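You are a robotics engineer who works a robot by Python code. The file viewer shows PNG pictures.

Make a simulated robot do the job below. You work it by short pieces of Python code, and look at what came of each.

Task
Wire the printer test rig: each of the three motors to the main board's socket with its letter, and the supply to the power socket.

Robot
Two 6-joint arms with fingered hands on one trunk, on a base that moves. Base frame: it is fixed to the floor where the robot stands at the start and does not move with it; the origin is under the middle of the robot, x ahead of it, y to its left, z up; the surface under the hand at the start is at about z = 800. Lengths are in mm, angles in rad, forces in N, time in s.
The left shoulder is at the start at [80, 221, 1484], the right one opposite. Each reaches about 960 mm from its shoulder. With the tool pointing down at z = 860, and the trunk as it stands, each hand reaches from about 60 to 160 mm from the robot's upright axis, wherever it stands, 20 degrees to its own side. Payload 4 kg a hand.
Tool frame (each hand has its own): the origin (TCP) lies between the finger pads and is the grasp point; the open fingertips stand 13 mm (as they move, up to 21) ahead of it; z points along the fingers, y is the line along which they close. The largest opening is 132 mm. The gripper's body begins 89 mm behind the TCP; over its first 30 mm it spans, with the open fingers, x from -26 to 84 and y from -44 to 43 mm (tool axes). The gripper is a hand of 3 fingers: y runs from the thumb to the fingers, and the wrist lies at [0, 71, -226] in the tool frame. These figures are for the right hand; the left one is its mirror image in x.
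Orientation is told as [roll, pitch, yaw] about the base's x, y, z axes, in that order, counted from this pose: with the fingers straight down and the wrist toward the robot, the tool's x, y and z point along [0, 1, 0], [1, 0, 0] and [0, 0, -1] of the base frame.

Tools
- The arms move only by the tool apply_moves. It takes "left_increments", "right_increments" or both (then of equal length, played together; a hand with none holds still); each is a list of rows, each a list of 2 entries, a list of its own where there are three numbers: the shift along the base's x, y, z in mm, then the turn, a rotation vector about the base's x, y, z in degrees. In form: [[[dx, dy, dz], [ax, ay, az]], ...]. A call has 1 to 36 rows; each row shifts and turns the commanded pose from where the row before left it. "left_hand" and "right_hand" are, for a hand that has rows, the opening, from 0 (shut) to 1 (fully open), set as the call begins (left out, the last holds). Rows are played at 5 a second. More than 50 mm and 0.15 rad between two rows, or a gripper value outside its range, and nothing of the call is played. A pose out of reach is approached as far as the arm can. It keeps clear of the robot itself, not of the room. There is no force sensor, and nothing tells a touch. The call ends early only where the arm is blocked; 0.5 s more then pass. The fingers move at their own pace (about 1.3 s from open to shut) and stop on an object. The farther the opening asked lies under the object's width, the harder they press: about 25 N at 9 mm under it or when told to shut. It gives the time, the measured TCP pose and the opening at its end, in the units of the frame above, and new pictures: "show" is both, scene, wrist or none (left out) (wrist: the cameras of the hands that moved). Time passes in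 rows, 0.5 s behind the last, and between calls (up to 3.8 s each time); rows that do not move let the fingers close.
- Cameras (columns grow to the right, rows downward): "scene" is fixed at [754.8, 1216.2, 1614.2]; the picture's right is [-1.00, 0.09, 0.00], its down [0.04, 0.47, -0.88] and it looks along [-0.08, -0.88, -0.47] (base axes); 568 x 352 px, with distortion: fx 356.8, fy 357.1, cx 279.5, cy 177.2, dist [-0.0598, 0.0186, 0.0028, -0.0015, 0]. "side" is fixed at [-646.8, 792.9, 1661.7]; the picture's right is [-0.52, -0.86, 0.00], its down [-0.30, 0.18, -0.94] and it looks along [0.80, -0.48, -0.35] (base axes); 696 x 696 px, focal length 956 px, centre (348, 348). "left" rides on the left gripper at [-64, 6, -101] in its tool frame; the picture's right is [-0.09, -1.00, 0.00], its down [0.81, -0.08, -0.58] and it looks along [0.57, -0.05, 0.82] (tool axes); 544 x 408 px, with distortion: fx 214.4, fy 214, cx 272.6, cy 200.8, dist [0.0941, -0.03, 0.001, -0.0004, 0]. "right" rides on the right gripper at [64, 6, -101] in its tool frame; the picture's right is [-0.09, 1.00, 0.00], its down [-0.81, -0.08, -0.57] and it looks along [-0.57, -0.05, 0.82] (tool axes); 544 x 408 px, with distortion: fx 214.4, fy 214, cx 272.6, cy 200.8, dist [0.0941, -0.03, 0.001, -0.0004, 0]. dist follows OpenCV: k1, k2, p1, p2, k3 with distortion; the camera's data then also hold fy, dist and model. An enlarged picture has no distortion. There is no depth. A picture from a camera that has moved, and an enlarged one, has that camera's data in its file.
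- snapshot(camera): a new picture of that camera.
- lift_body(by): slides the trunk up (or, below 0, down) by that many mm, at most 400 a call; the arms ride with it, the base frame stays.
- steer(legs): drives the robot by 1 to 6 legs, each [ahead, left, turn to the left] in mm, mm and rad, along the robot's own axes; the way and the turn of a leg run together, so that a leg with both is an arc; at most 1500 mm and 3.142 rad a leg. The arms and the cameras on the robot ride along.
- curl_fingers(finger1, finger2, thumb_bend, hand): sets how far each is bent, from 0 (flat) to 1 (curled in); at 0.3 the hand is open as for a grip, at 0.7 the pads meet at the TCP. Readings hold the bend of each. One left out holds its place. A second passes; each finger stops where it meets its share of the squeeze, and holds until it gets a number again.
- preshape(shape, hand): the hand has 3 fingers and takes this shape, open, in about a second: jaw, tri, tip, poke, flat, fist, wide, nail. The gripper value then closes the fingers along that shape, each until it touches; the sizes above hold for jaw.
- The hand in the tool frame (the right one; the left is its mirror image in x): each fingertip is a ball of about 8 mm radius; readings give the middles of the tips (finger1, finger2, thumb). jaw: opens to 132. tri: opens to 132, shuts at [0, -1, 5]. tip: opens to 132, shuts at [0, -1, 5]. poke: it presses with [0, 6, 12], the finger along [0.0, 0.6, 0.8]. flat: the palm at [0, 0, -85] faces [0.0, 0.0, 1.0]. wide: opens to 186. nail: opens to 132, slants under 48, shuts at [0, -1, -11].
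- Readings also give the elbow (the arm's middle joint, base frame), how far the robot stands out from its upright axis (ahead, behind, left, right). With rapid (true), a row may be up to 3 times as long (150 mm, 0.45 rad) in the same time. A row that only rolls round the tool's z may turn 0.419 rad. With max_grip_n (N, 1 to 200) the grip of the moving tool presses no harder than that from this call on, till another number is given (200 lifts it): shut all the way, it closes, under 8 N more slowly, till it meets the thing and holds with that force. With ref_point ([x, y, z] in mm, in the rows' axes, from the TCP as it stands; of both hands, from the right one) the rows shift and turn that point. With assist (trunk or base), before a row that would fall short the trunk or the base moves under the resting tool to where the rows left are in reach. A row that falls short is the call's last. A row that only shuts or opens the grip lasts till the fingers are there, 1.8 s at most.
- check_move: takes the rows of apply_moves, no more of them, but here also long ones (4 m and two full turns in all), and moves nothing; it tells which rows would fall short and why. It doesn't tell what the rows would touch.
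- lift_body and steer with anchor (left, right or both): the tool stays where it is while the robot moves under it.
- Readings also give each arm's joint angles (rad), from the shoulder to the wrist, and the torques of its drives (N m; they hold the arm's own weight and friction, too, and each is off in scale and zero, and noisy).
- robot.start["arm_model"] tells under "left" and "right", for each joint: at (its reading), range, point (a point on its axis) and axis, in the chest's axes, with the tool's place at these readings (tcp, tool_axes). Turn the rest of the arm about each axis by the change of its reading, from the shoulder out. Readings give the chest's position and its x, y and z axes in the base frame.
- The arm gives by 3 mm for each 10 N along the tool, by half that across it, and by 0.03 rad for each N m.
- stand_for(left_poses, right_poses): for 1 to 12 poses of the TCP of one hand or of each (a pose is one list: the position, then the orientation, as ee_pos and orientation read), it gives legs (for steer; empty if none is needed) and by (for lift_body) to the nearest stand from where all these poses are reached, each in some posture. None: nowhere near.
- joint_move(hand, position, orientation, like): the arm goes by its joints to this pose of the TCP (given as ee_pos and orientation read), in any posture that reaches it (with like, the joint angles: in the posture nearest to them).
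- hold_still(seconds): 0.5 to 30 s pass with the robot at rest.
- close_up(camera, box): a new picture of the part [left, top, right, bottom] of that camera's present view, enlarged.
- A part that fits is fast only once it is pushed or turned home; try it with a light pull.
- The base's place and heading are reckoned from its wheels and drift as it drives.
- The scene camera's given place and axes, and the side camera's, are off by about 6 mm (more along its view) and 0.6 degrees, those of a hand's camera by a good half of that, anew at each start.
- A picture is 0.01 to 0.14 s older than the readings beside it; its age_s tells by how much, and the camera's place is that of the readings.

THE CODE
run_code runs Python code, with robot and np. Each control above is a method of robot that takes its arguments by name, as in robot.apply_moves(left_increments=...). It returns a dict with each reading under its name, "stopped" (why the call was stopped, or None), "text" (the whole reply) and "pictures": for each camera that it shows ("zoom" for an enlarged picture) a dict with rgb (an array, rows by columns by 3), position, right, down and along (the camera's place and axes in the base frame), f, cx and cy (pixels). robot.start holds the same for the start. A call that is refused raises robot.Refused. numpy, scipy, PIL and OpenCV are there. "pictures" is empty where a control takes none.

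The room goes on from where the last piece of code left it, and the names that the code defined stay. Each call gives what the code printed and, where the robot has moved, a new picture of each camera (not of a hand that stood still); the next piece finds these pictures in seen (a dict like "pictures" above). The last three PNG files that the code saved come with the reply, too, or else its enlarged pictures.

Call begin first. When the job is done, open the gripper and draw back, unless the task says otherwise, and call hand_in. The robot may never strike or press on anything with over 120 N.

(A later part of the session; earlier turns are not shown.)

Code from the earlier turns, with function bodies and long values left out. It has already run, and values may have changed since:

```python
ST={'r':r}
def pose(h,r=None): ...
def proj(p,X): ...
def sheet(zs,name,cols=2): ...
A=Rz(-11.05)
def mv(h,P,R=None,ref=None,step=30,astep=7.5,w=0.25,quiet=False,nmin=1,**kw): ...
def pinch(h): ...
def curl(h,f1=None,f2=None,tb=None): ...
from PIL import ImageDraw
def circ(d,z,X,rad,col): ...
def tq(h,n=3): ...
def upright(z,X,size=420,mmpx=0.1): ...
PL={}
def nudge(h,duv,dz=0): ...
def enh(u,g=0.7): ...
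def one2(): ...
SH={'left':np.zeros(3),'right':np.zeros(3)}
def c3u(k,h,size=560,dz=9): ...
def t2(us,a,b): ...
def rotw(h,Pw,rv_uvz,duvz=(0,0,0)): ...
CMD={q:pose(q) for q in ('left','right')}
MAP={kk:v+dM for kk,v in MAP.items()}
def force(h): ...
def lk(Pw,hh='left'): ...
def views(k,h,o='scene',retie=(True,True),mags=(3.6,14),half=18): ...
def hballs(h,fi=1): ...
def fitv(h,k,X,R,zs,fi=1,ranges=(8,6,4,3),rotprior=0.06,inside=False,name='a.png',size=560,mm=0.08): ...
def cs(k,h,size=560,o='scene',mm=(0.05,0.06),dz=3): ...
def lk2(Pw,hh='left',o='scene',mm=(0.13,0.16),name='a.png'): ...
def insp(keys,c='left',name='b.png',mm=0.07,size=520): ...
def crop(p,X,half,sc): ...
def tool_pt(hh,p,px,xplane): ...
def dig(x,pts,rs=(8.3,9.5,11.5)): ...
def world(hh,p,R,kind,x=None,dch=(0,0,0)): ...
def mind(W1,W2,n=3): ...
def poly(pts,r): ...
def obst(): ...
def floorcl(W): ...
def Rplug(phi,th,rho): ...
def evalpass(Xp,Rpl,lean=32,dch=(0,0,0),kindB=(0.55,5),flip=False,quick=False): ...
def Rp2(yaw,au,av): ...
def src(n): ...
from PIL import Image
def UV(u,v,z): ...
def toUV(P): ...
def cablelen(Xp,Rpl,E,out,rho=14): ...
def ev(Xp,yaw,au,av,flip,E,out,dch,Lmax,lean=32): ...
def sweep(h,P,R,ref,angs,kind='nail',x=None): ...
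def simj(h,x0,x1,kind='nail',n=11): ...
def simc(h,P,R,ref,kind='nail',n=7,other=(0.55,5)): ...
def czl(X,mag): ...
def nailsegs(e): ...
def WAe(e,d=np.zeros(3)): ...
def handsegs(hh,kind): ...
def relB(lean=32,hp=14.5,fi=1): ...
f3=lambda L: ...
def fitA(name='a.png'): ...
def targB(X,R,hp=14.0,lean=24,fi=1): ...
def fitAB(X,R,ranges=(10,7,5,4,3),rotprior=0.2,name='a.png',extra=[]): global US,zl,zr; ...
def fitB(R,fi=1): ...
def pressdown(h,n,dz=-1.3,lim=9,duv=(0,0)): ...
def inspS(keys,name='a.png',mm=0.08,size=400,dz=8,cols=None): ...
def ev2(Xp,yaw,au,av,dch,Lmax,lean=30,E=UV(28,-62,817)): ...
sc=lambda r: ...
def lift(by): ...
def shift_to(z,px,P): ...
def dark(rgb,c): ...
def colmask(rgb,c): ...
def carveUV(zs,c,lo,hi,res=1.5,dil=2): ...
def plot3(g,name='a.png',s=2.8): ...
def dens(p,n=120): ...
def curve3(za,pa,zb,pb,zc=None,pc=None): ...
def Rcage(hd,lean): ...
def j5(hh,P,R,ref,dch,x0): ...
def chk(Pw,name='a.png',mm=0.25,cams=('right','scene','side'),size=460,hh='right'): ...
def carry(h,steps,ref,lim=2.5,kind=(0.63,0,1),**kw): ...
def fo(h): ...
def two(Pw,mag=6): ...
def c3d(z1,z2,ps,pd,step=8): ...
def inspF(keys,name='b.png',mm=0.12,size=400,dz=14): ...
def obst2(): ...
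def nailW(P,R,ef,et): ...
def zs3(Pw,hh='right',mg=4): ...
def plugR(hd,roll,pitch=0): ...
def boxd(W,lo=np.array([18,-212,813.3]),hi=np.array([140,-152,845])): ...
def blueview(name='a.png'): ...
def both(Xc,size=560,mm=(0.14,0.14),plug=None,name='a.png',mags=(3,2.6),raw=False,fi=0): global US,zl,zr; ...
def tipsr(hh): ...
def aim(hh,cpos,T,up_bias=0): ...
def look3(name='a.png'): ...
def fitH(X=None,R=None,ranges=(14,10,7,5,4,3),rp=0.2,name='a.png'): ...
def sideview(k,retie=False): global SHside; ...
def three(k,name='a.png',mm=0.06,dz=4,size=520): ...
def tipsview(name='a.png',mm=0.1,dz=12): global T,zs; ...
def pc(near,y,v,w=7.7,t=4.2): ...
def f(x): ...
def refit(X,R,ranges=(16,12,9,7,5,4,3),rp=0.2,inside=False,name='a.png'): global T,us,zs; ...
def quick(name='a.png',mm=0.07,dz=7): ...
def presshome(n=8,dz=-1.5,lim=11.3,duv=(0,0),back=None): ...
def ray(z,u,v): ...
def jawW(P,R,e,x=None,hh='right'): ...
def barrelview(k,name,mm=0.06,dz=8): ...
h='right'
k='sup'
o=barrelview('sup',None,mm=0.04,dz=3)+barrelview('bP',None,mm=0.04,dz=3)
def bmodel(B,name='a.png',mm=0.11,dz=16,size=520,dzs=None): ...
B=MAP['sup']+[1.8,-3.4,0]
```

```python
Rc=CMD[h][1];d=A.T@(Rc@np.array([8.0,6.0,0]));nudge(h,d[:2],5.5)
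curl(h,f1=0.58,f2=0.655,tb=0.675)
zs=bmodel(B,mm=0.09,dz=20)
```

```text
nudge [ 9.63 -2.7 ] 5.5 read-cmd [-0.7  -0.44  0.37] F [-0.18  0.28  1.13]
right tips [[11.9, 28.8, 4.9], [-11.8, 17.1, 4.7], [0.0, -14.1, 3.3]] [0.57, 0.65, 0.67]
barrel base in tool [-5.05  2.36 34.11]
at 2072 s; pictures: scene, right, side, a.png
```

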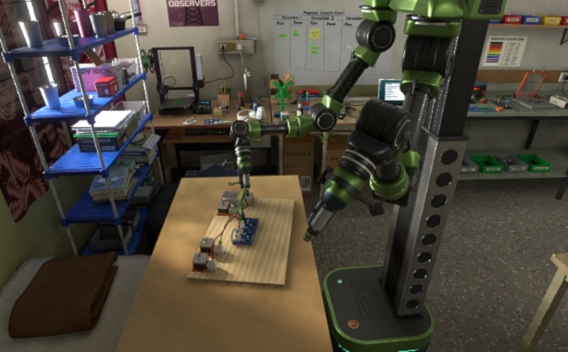

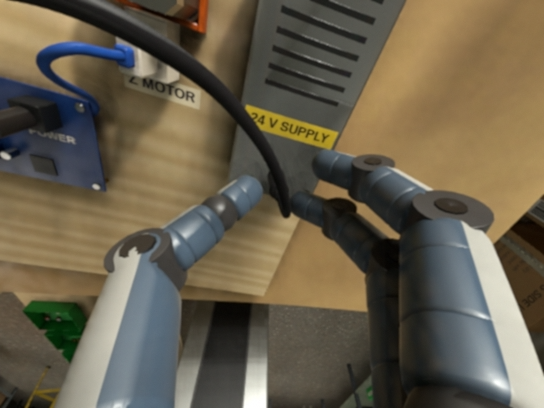

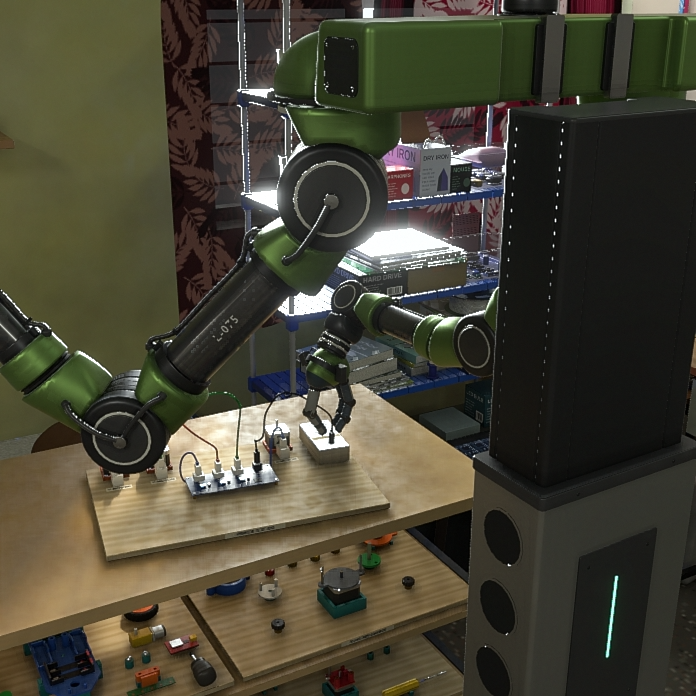

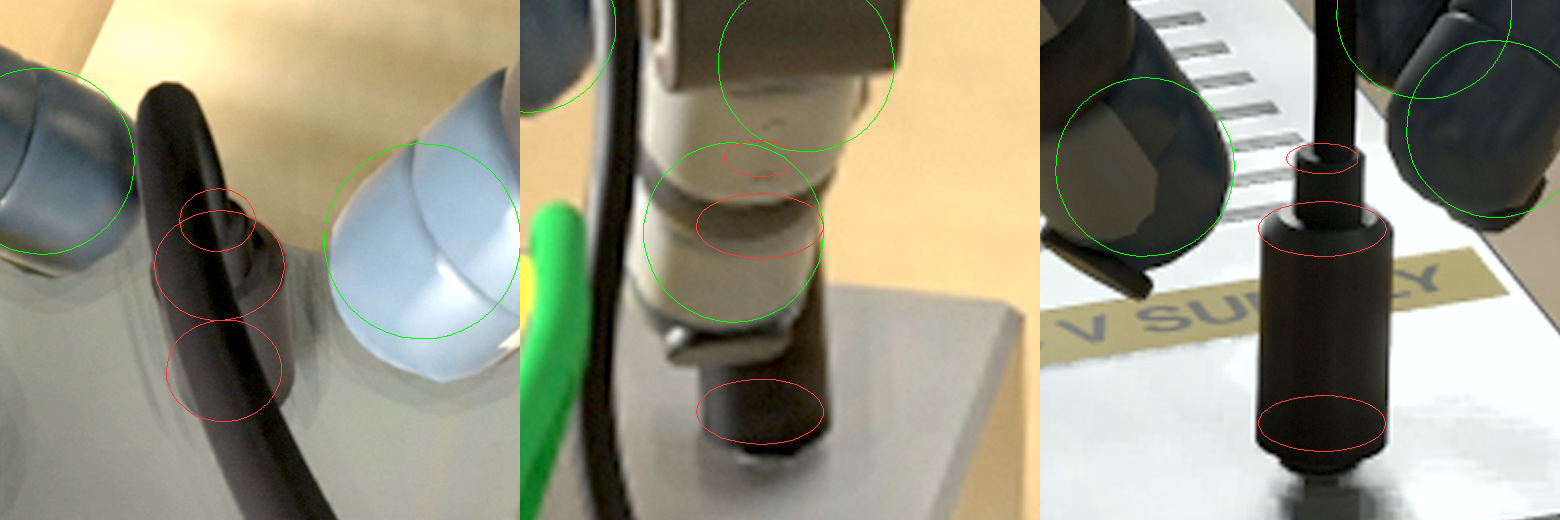

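```python
d=A.T@np.array([-0.6,-1.3,0]);nudge(h,d[:2],-0.5)
curl(h,f2=0.685,tb=0.705)
zs=bmodel(B,mm=0.09,dz=20);PL['t0']=tq(h,2)
```

```text
nudge [-0.34 -1.39] -0.5 read-cmd [0.28 0.78 2.07] F [ 0.03  0.09 -0.84]
right tips [[11.9, 28.8, 4.9], [-12.0, 11.6, 5.0], [0.0, -8.7, 4.2]] [0.57, 0.68, 0.7]
barrel base in tool [-6.05  1.16 34.51]
at 2074 s; pictures: scene, right, side, a.png
```

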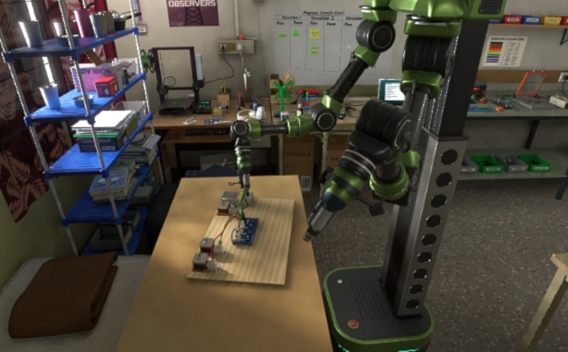

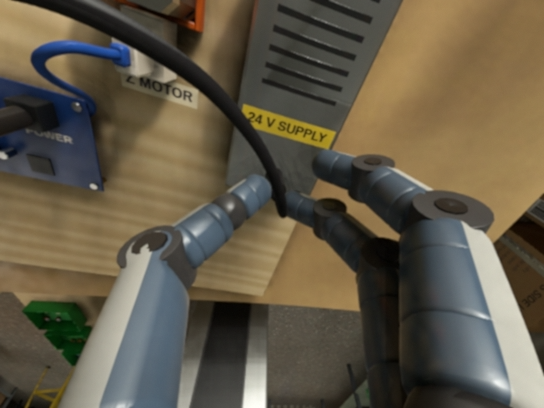

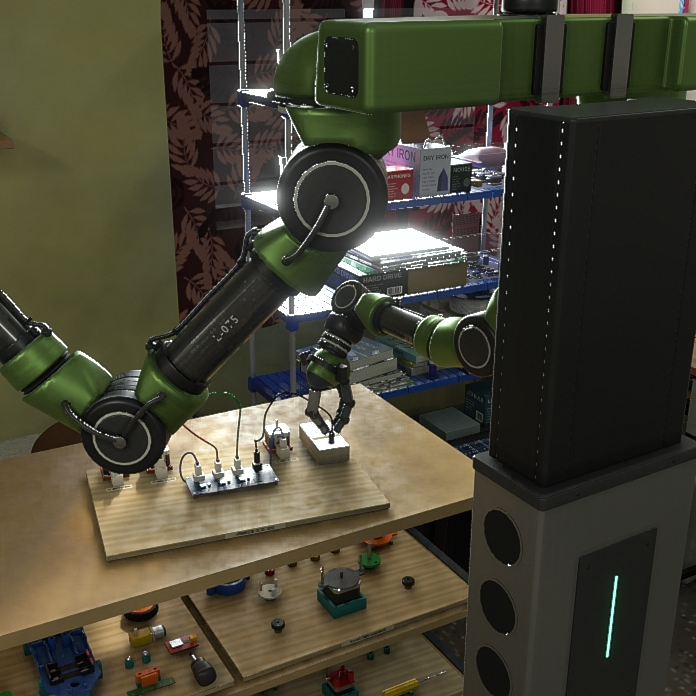

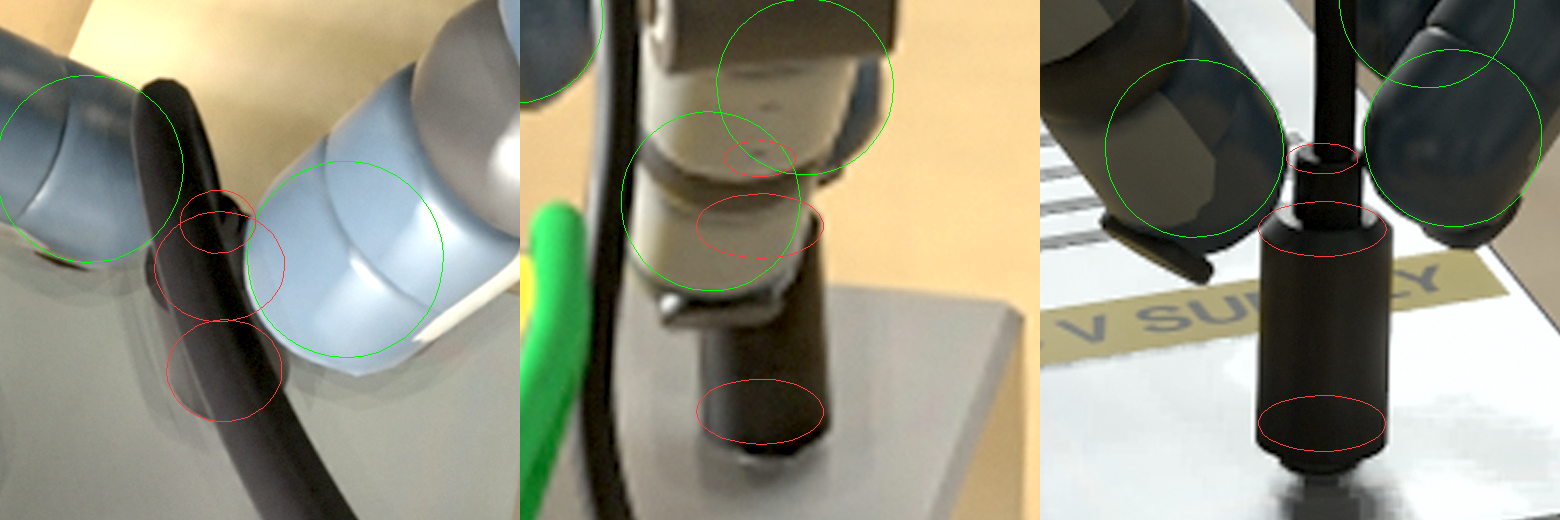

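```python
pressdown(h,9,dz=-1.2,lim=8)
zs=bmodel(B,mm=0.09,dz=20);print(ST['r'][h+'_fingertips'])
```

```text
nudge (0, 0) -1.2 read-cmd [0.85 0.48 1.37] F [-0.52 -0.18  1.46]
nudge (0, 0) -1.2 read-cmd [ 0.91 -0.84 -0.93] F [-0.29  0.24  0.8 ]
nudge (0, 0) -1.2 read-cmd [ 0.5  -0.3   0.47] F [-0.68  1.24  1.98]
nudge (0, 0) -1.2 read-cmd [-0.27 -0.05  0.67] F [-0.37 -0.49  3.13]
nudge (0, 0) -1.2 read-cmd [-1.45 -0.28 -0.03] F [-0.37  0.71  1.73]
nudge (0, 0) -1.2 read-cmd [-0.58  0.5   1.07] F [-0.5   0.24  1.84]
nudge (0, 0) -1.2 read-cmd [0.03 0.52 0.47] F [-0.71  0.46  3.  ]
nudge (0, 0) -1.2 read-cmd [ 0.16 -0.17  1.47] F [-0.1  -0.55  2.77]
nudge (0, 0) -1.2 read-cmd [0.22 0.05 2.37] F [-0.86  0.37  2.74]
barrel base in tool [-5.4   1.38 24.71]
[[11.9, 28.8, 4.9], [-12.0, 12.8, 5.2], [0.4, -10.4, 4.1]]
at 2081 s; pictures: scene, right, side, a.png
```

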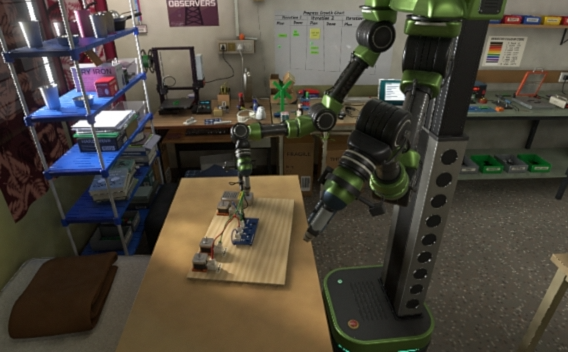

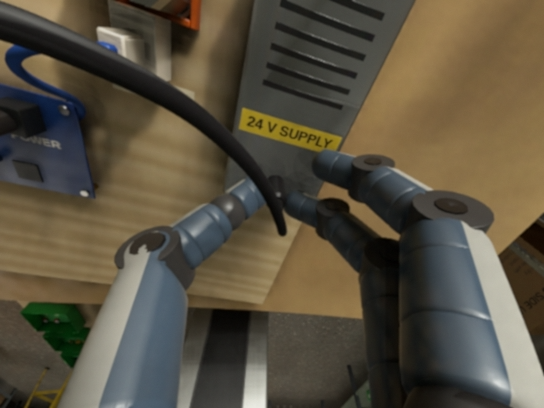

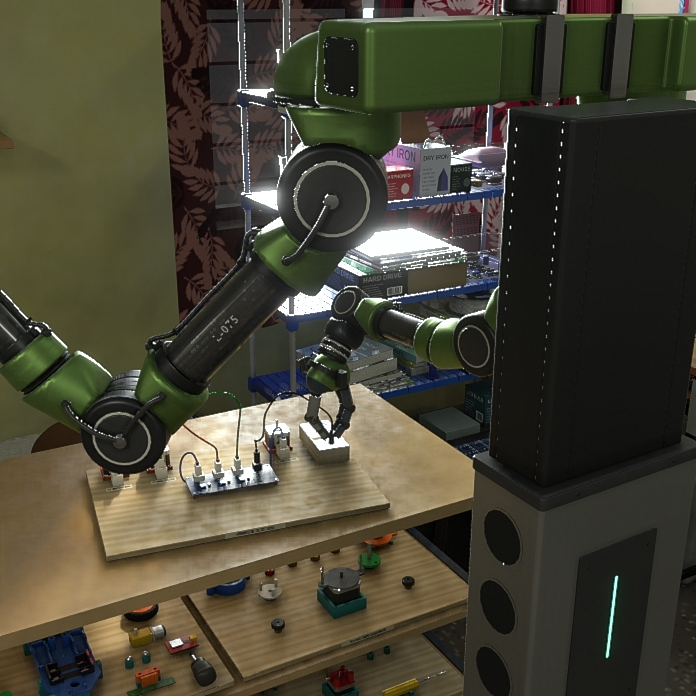

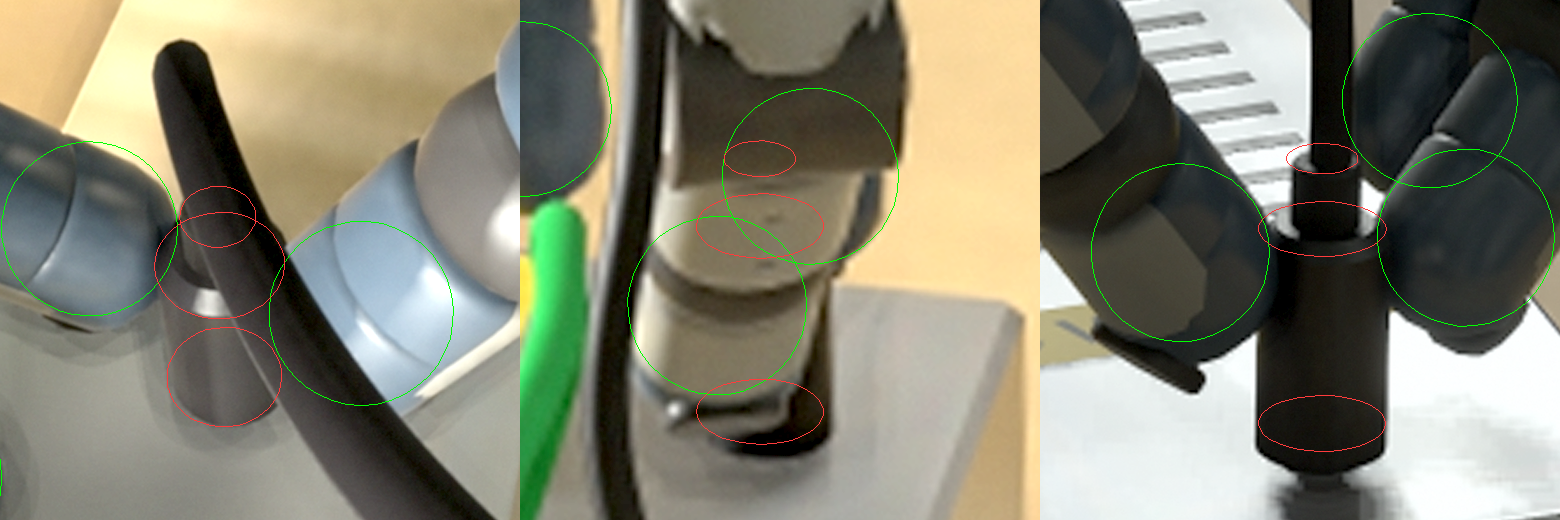

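```python
nudge(h,(0,0),-1.5)
curl(h,f2=0.735,tb=0.72);print(force(h))
o1=barrelview('sup',None,mm=0.05,dz=8)
pressdown(h,6,dz=-1.3,lim=9.5)
o2=barrelview('sup',None,mm=0.05,dz=8);print(ST['r'][h+'_fingertips'])
sheet([o1[1],o2[1],o1[0],o2[0]],'a.png',2)
```

```text
nudge (0, 0) -1.5 read-cmd [0.38 0.28 2.07] F [-0.38 -0.21  4.31]
right tips [[11.9, 28.8, 4.9], [-12.5, 14.6, 6.1], [-0.1, -5.3, 3.7]] [0.57, 0.65, 0.72]
[-1.45  2.67  2.11]
nudge (0, 0) -1.3 read-cmd [-0.48  0.01  1.97] F [-2.18  1.78  3.84]
nudge (0, 0) -1.3 read-cmd [-0.66  1.4   1.77] F [-2.36  0.2   9.09]
nudge (0, 0) -1.3 read-cmd [-0.58  1.52  2.77] F [-2.95  1.82  7.19]
nudge (0, 0) -1.3 read-cmd [-1.38  0.44  4.17] F [-2.94  2.   11.19]
[[11.9, 28.8, 4.9], [-12.4, 15.7, 6.2], [0.0, -4.3, 1.5]]
at 2085 s; pictures: scene, right, side, a.png
```

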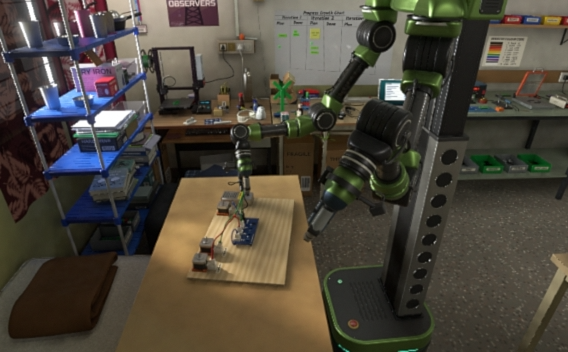

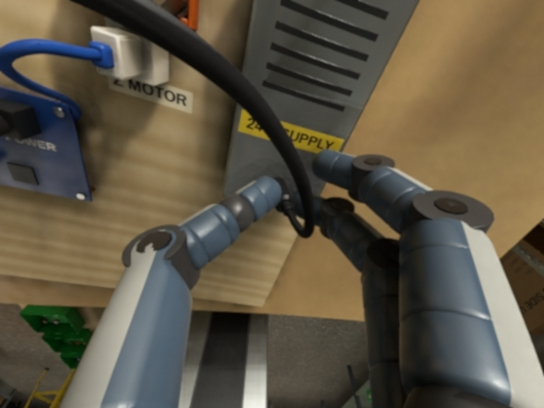

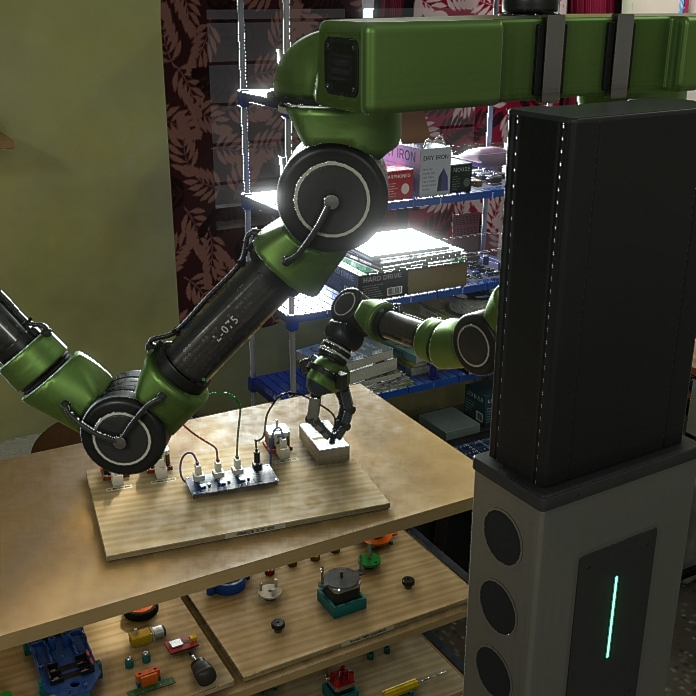

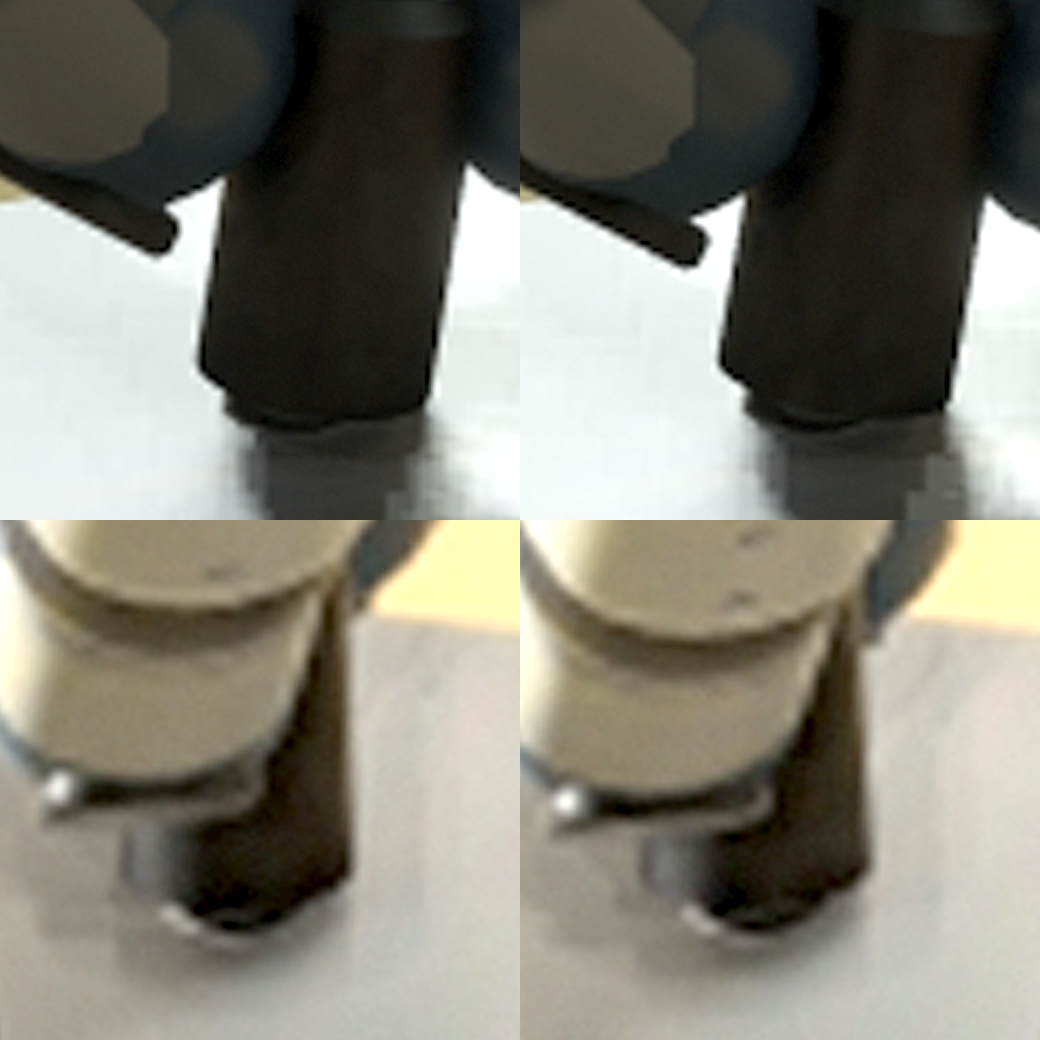

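```python
yu=np.array([0.36,-0.93]);xu=np.array([0.93,0.36])
nudge(h,-1.6*yu,0.8);nudge(h,-1.6*yu+0.3*xu,0)
o2=barrelview('sup',None,mm=0.07,dz=12);print(ST['r'][h+'_fingertips'],force(h))
sheet([o2[1],o2[0]],'a.png',2)
```

```text
nudge [-0.58  1.49] 0.8 read-cmd [-0.87 -0.75  3.07] F [-2.28  0.23 10.63]
nudge [-0.3  1.6] 0 read-cmd [ 0.83 -0.68  2.26] F [-1.17 -0.84  6.18]
[[11.9, 28.8, 4.9], [-12.0, 16.9, 6.5], [-0.9, -3.3, 0.8]] [-0.82 -1.24  6.6 ]
at 2087 s; pictures: scene, side, a.png
```

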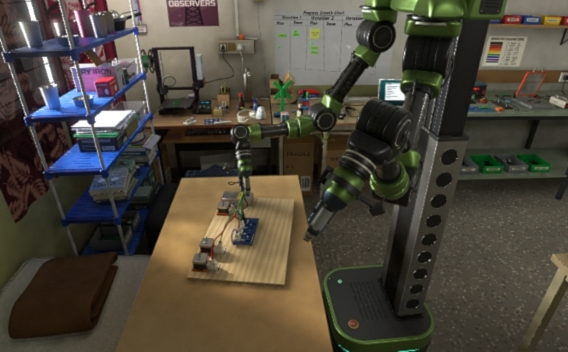

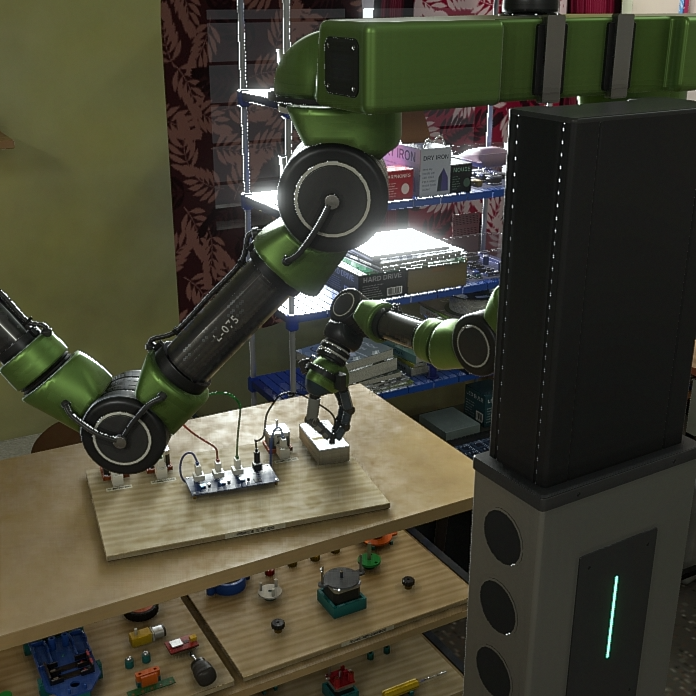

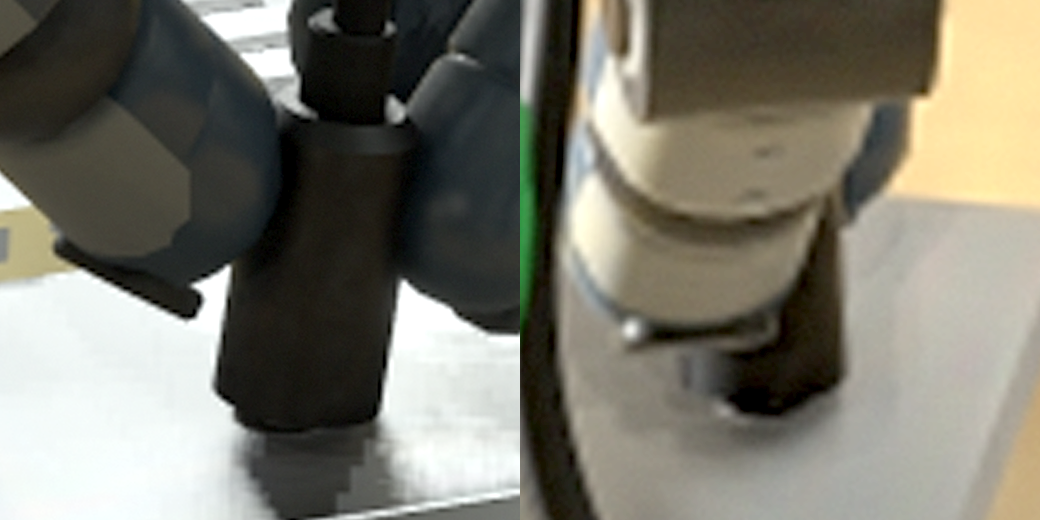

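```python
Bp=B+[0.3,0.5,-2]
rotw(h,Bp,(-5,-2.5,0),(0,0,-0.3))
o2=barrelview('sup',None,mm=0.07,dz=12);print(ST['r'][h+'_fingertips'],force(h))
sheet([o2[1],o2[0]],'a.png',2)
```

```text
rot (-5, -2.5, 0) read-cmd [ 0.47 -0.55  2.41] F [-1.18 -0.11  6.97] [[11.9, 28.8, 4.9], [-11.6, 17.9, 6.3], [0.5, -2.9, 0.4]]
[[11.9, 28.8, 4.9], [-11.6, 17.9, 6.3], [0.5, -2.9, 0.4]] [-1.82 -0.26  6.5 ]
at 2089 s; pictures: scene, right, side, a.png
```

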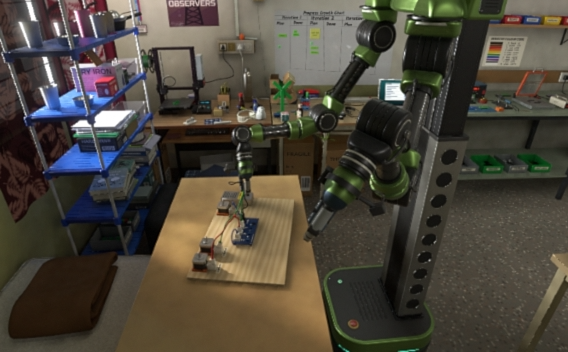

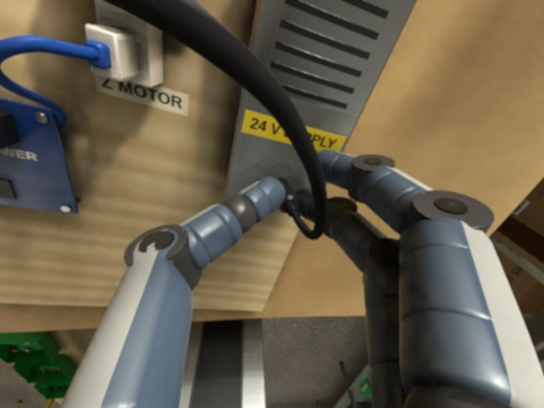

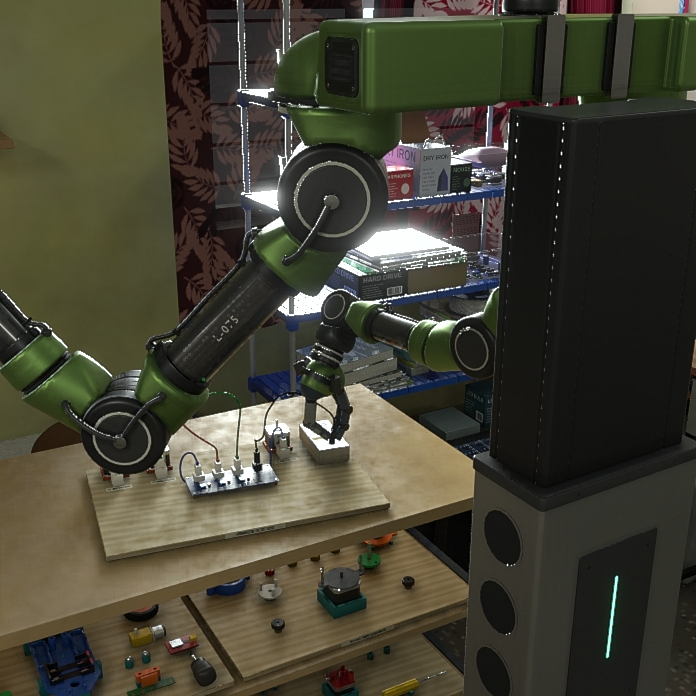

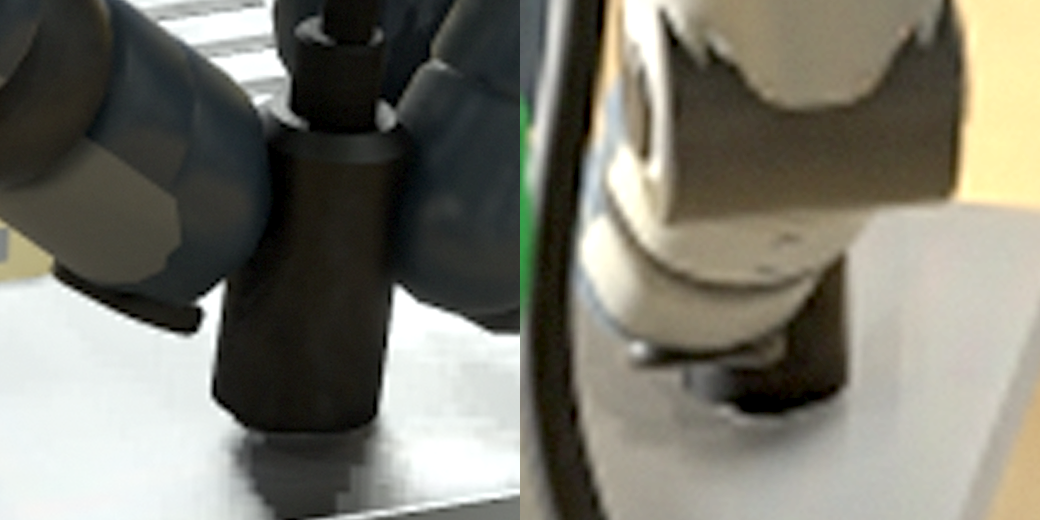

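```python
rotw(h,Bp,(-1.5,-0.5,0),(-0.3,1.6,-0.3))
o2=barrelview('sup',None,mm=0.07,dz=12);print(ST['r'][h+'_fingertips'],force(h))
sheet([o2[1],o2[0]],'a.png',2)
```

```text
rot (-1.5, -0.5, 0) read-cmd [-0.5  -1.13  2.78] F [-1.52 -2.58  7.71] [[11.9, 28.8, 4.9], [-12.0, 18.3, 6.9], [0.5, -1.2, 0.2]]
[[11.9, 28.8, 4.9], [-12.0, 18.3, 6.9], [0.5, -1.2, 0.2]] [-1.44 -2.39  6.58]
at 2091 s; pictures: scene, side, a.png
```

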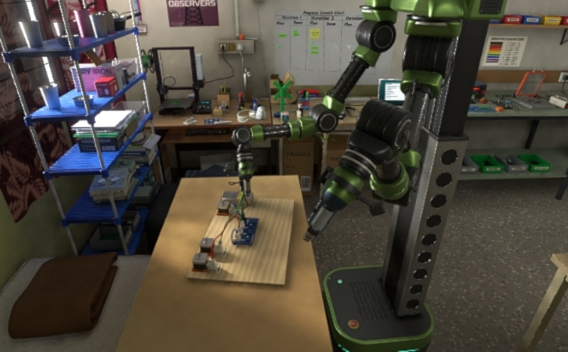

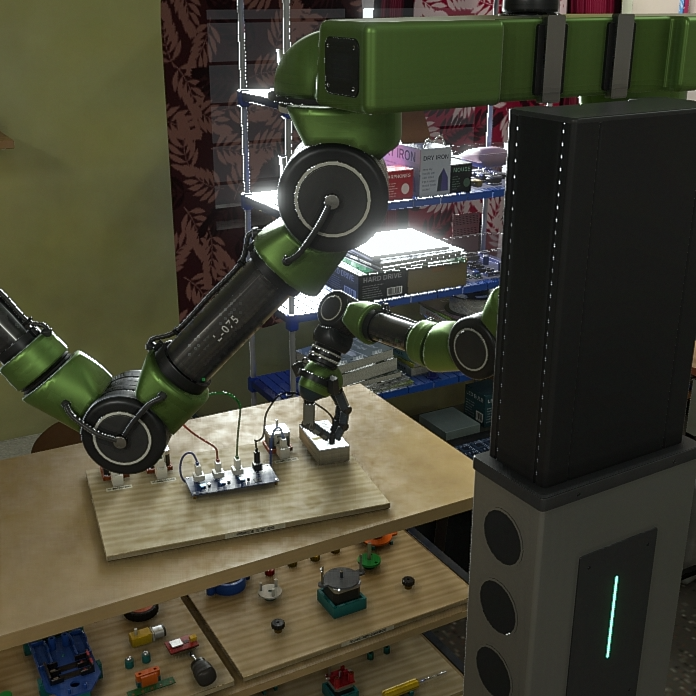

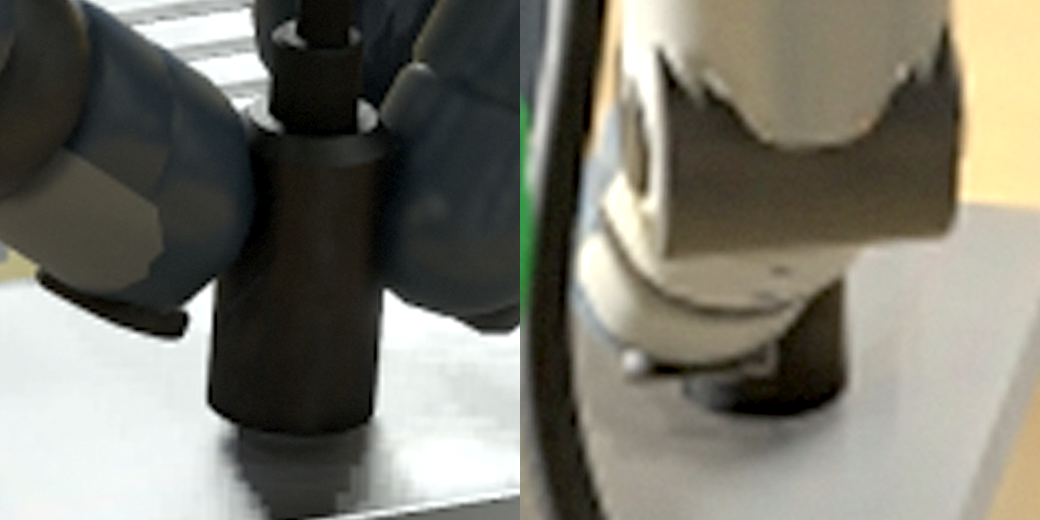

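```python
nudge(h,(-0.4,0.9),-0.6)
o1=barrelview('sup',None,mm=0.07,dz=12);print(ST['r'][h+'_fingertips'],force(h))
nudge(h,(0,-0.8),3.2);print(force(h))
curl(h,f2=0.60,tb=0.64)
o2=barrelview('sup',None,mm=0.07,dz=12)
sheet([o1[1],o1[0],o2[1],o2[0]],'a.png',2)
```

```text
nudge (-0.4, 0.9) -0.6 read-cmd [ 0.49 -1.93  2.18] F [-1.72 -2.96  7.2 ]
[[11.9, 28.8, 4.9], [-11.8, 19.2, 6.5], [0.5, -1.2, 0.2]] [-1.39 -3.39  7.32]
nudge (0, -0.8) 3.2 read-cmd [-0.34 -1.41 -0.79] F [-0.67 -2.38  1.56]
[-0.92 -2.12  1.62]
right tips [[11.9, 28.8, 4.9], [-11.6, 24.9, 5.4], [0.9, -17.8, 3.7]] [0.57, 0.6, 0.65]
at 2095 s; pictures: scene, right, side, a.png
```

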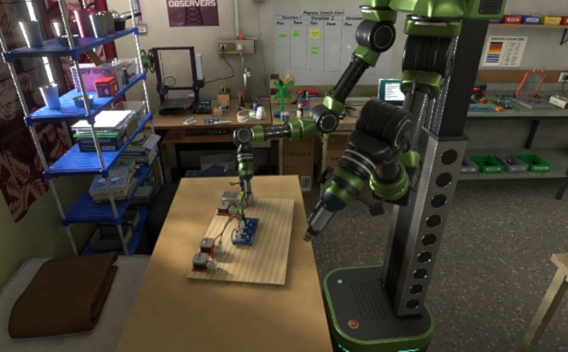

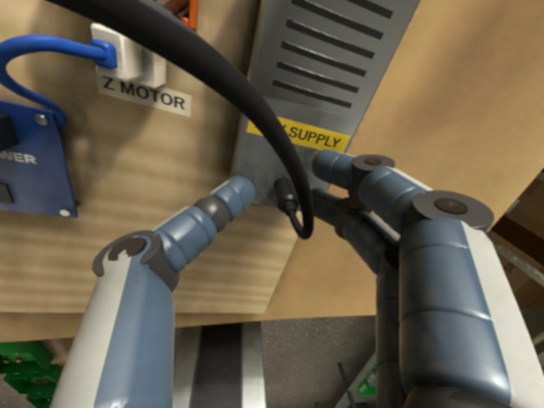

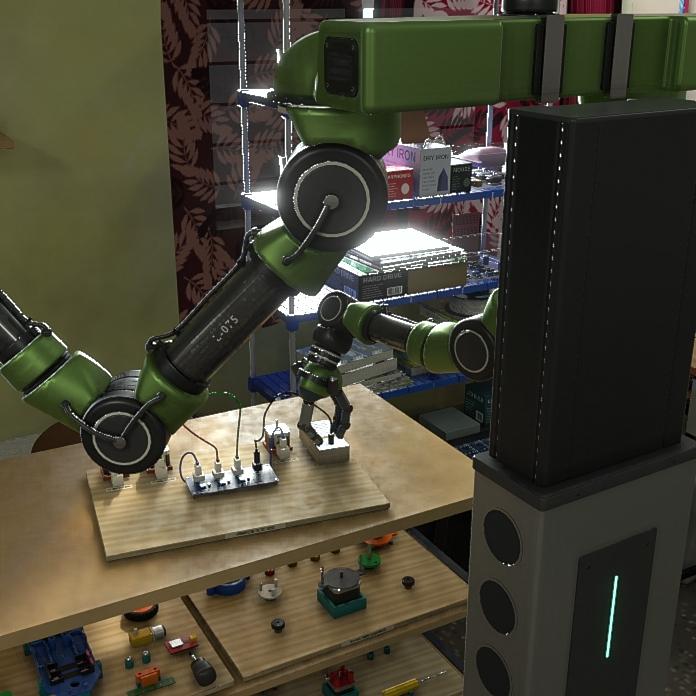

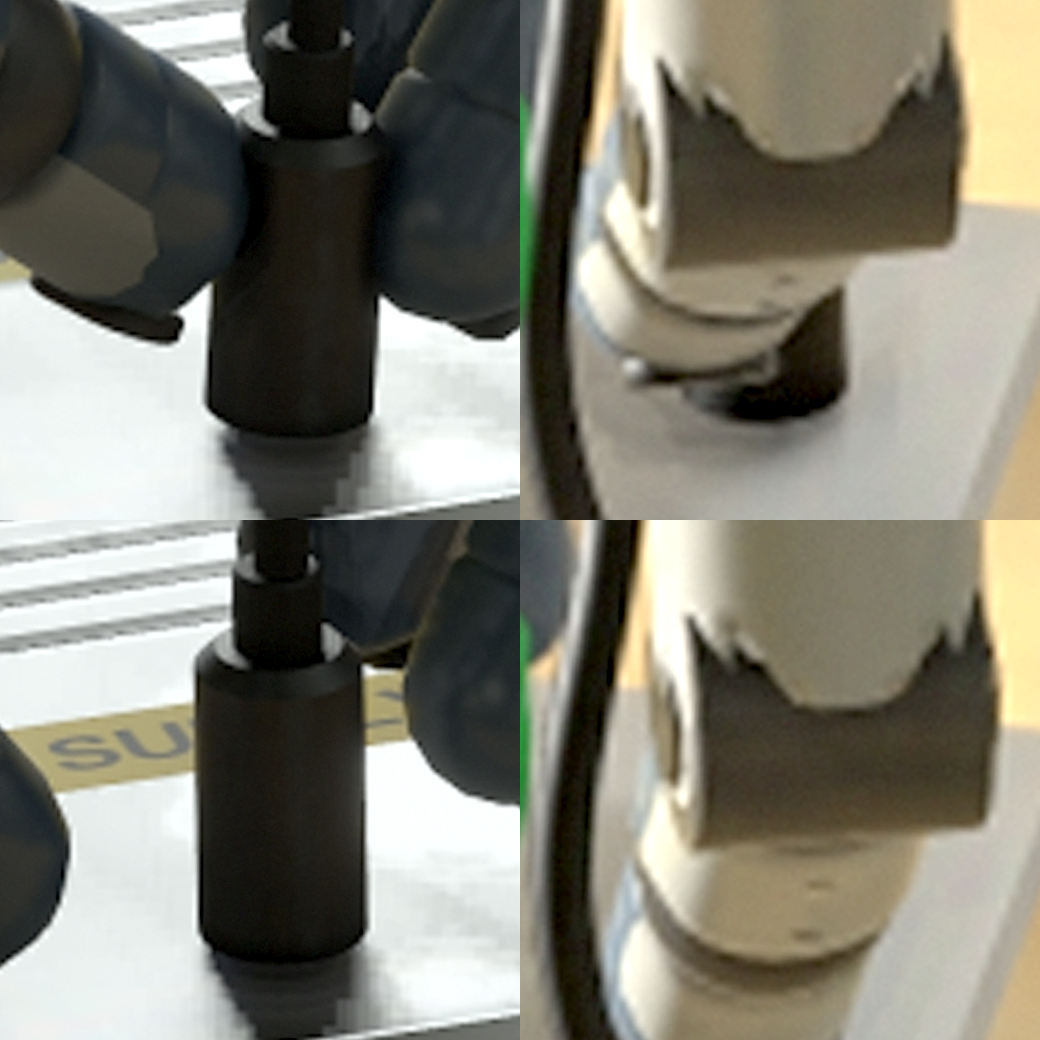

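```python
mv(h,pinch(h)+A@np.array([-22,-8,14.]),step=8,quiet=True)
mv(h,pinch(h)+A@np.array([-40,-12,50.]),Rcage(10,0),step=15)
o=barrelview('sup',None,mm=0.05,dz=8)+barrelview('bP',None,mm=0.05,dz=8)
sheet([o[1],o[3],o[0],o[2]],'a.png',2)
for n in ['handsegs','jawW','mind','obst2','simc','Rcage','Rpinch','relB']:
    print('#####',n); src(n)
```

```text
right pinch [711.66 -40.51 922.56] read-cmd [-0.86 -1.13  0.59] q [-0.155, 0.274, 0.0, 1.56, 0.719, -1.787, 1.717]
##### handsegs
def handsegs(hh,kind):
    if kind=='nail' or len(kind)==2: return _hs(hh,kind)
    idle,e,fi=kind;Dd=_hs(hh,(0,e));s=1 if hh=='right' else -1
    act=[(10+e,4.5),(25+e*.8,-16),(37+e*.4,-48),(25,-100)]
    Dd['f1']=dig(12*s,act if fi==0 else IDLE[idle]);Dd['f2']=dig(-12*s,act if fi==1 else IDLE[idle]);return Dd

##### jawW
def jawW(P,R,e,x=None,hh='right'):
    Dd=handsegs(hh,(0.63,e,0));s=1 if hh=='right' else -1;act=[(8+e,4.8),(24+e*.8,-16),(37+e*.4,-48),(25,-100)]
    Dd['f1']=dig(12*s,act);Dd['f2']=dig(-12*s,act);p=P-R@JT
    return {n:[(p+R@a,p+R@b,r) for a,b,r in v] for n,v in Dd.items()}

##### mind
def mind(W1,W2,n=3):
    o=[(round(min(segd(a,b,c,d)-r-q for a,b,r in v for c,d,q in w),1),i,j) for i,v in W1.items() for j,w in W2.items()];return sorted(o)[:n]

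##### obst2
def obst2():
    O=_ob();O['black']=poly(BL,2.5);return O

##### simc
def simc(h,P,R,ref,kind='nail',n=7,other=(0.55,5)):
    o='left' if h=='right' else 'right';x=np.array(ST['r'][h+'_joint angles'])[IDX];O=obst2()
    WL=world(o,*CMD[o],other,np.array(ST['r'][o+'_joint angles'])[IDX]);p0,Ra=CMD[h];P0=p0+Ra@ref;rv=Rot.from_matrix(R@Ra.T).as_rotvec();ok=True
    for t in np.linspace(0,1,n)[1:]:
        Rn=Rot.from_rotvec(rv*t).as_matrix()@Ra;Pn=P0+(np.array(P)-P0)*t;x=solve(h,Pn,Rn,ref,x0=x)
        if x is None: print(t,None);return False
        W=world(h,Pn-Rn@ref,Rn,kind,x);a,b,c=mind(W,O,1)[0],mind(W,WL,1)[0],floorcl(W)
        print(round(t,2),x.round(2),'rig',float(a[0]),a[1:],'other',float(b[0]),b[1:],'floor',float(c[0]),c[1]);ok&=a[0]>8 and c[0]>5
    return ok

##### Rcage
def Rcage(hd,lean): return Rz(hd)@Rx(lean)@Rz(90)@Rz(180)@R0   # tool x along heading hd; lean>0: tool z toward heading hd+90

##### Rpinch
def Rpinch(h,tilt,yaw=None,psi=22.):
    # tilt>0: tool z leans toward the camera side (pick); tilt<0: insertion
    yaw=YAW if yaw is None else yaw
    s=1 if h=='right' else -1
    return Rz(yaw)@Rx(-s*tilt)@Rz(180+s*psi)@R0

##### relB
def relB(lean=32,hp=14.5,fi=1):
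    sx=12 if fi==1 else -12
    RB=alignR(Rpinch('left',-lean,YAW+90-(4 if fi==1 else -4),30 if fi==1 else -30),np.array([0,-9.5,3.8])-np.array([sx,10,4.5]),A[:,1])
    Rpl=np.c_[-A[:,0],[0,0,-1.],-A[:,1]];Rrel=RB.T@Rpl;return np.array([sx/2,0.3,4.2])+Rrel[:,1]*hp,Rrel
at 2097 s; pictures: scene, right, side, a.png
```

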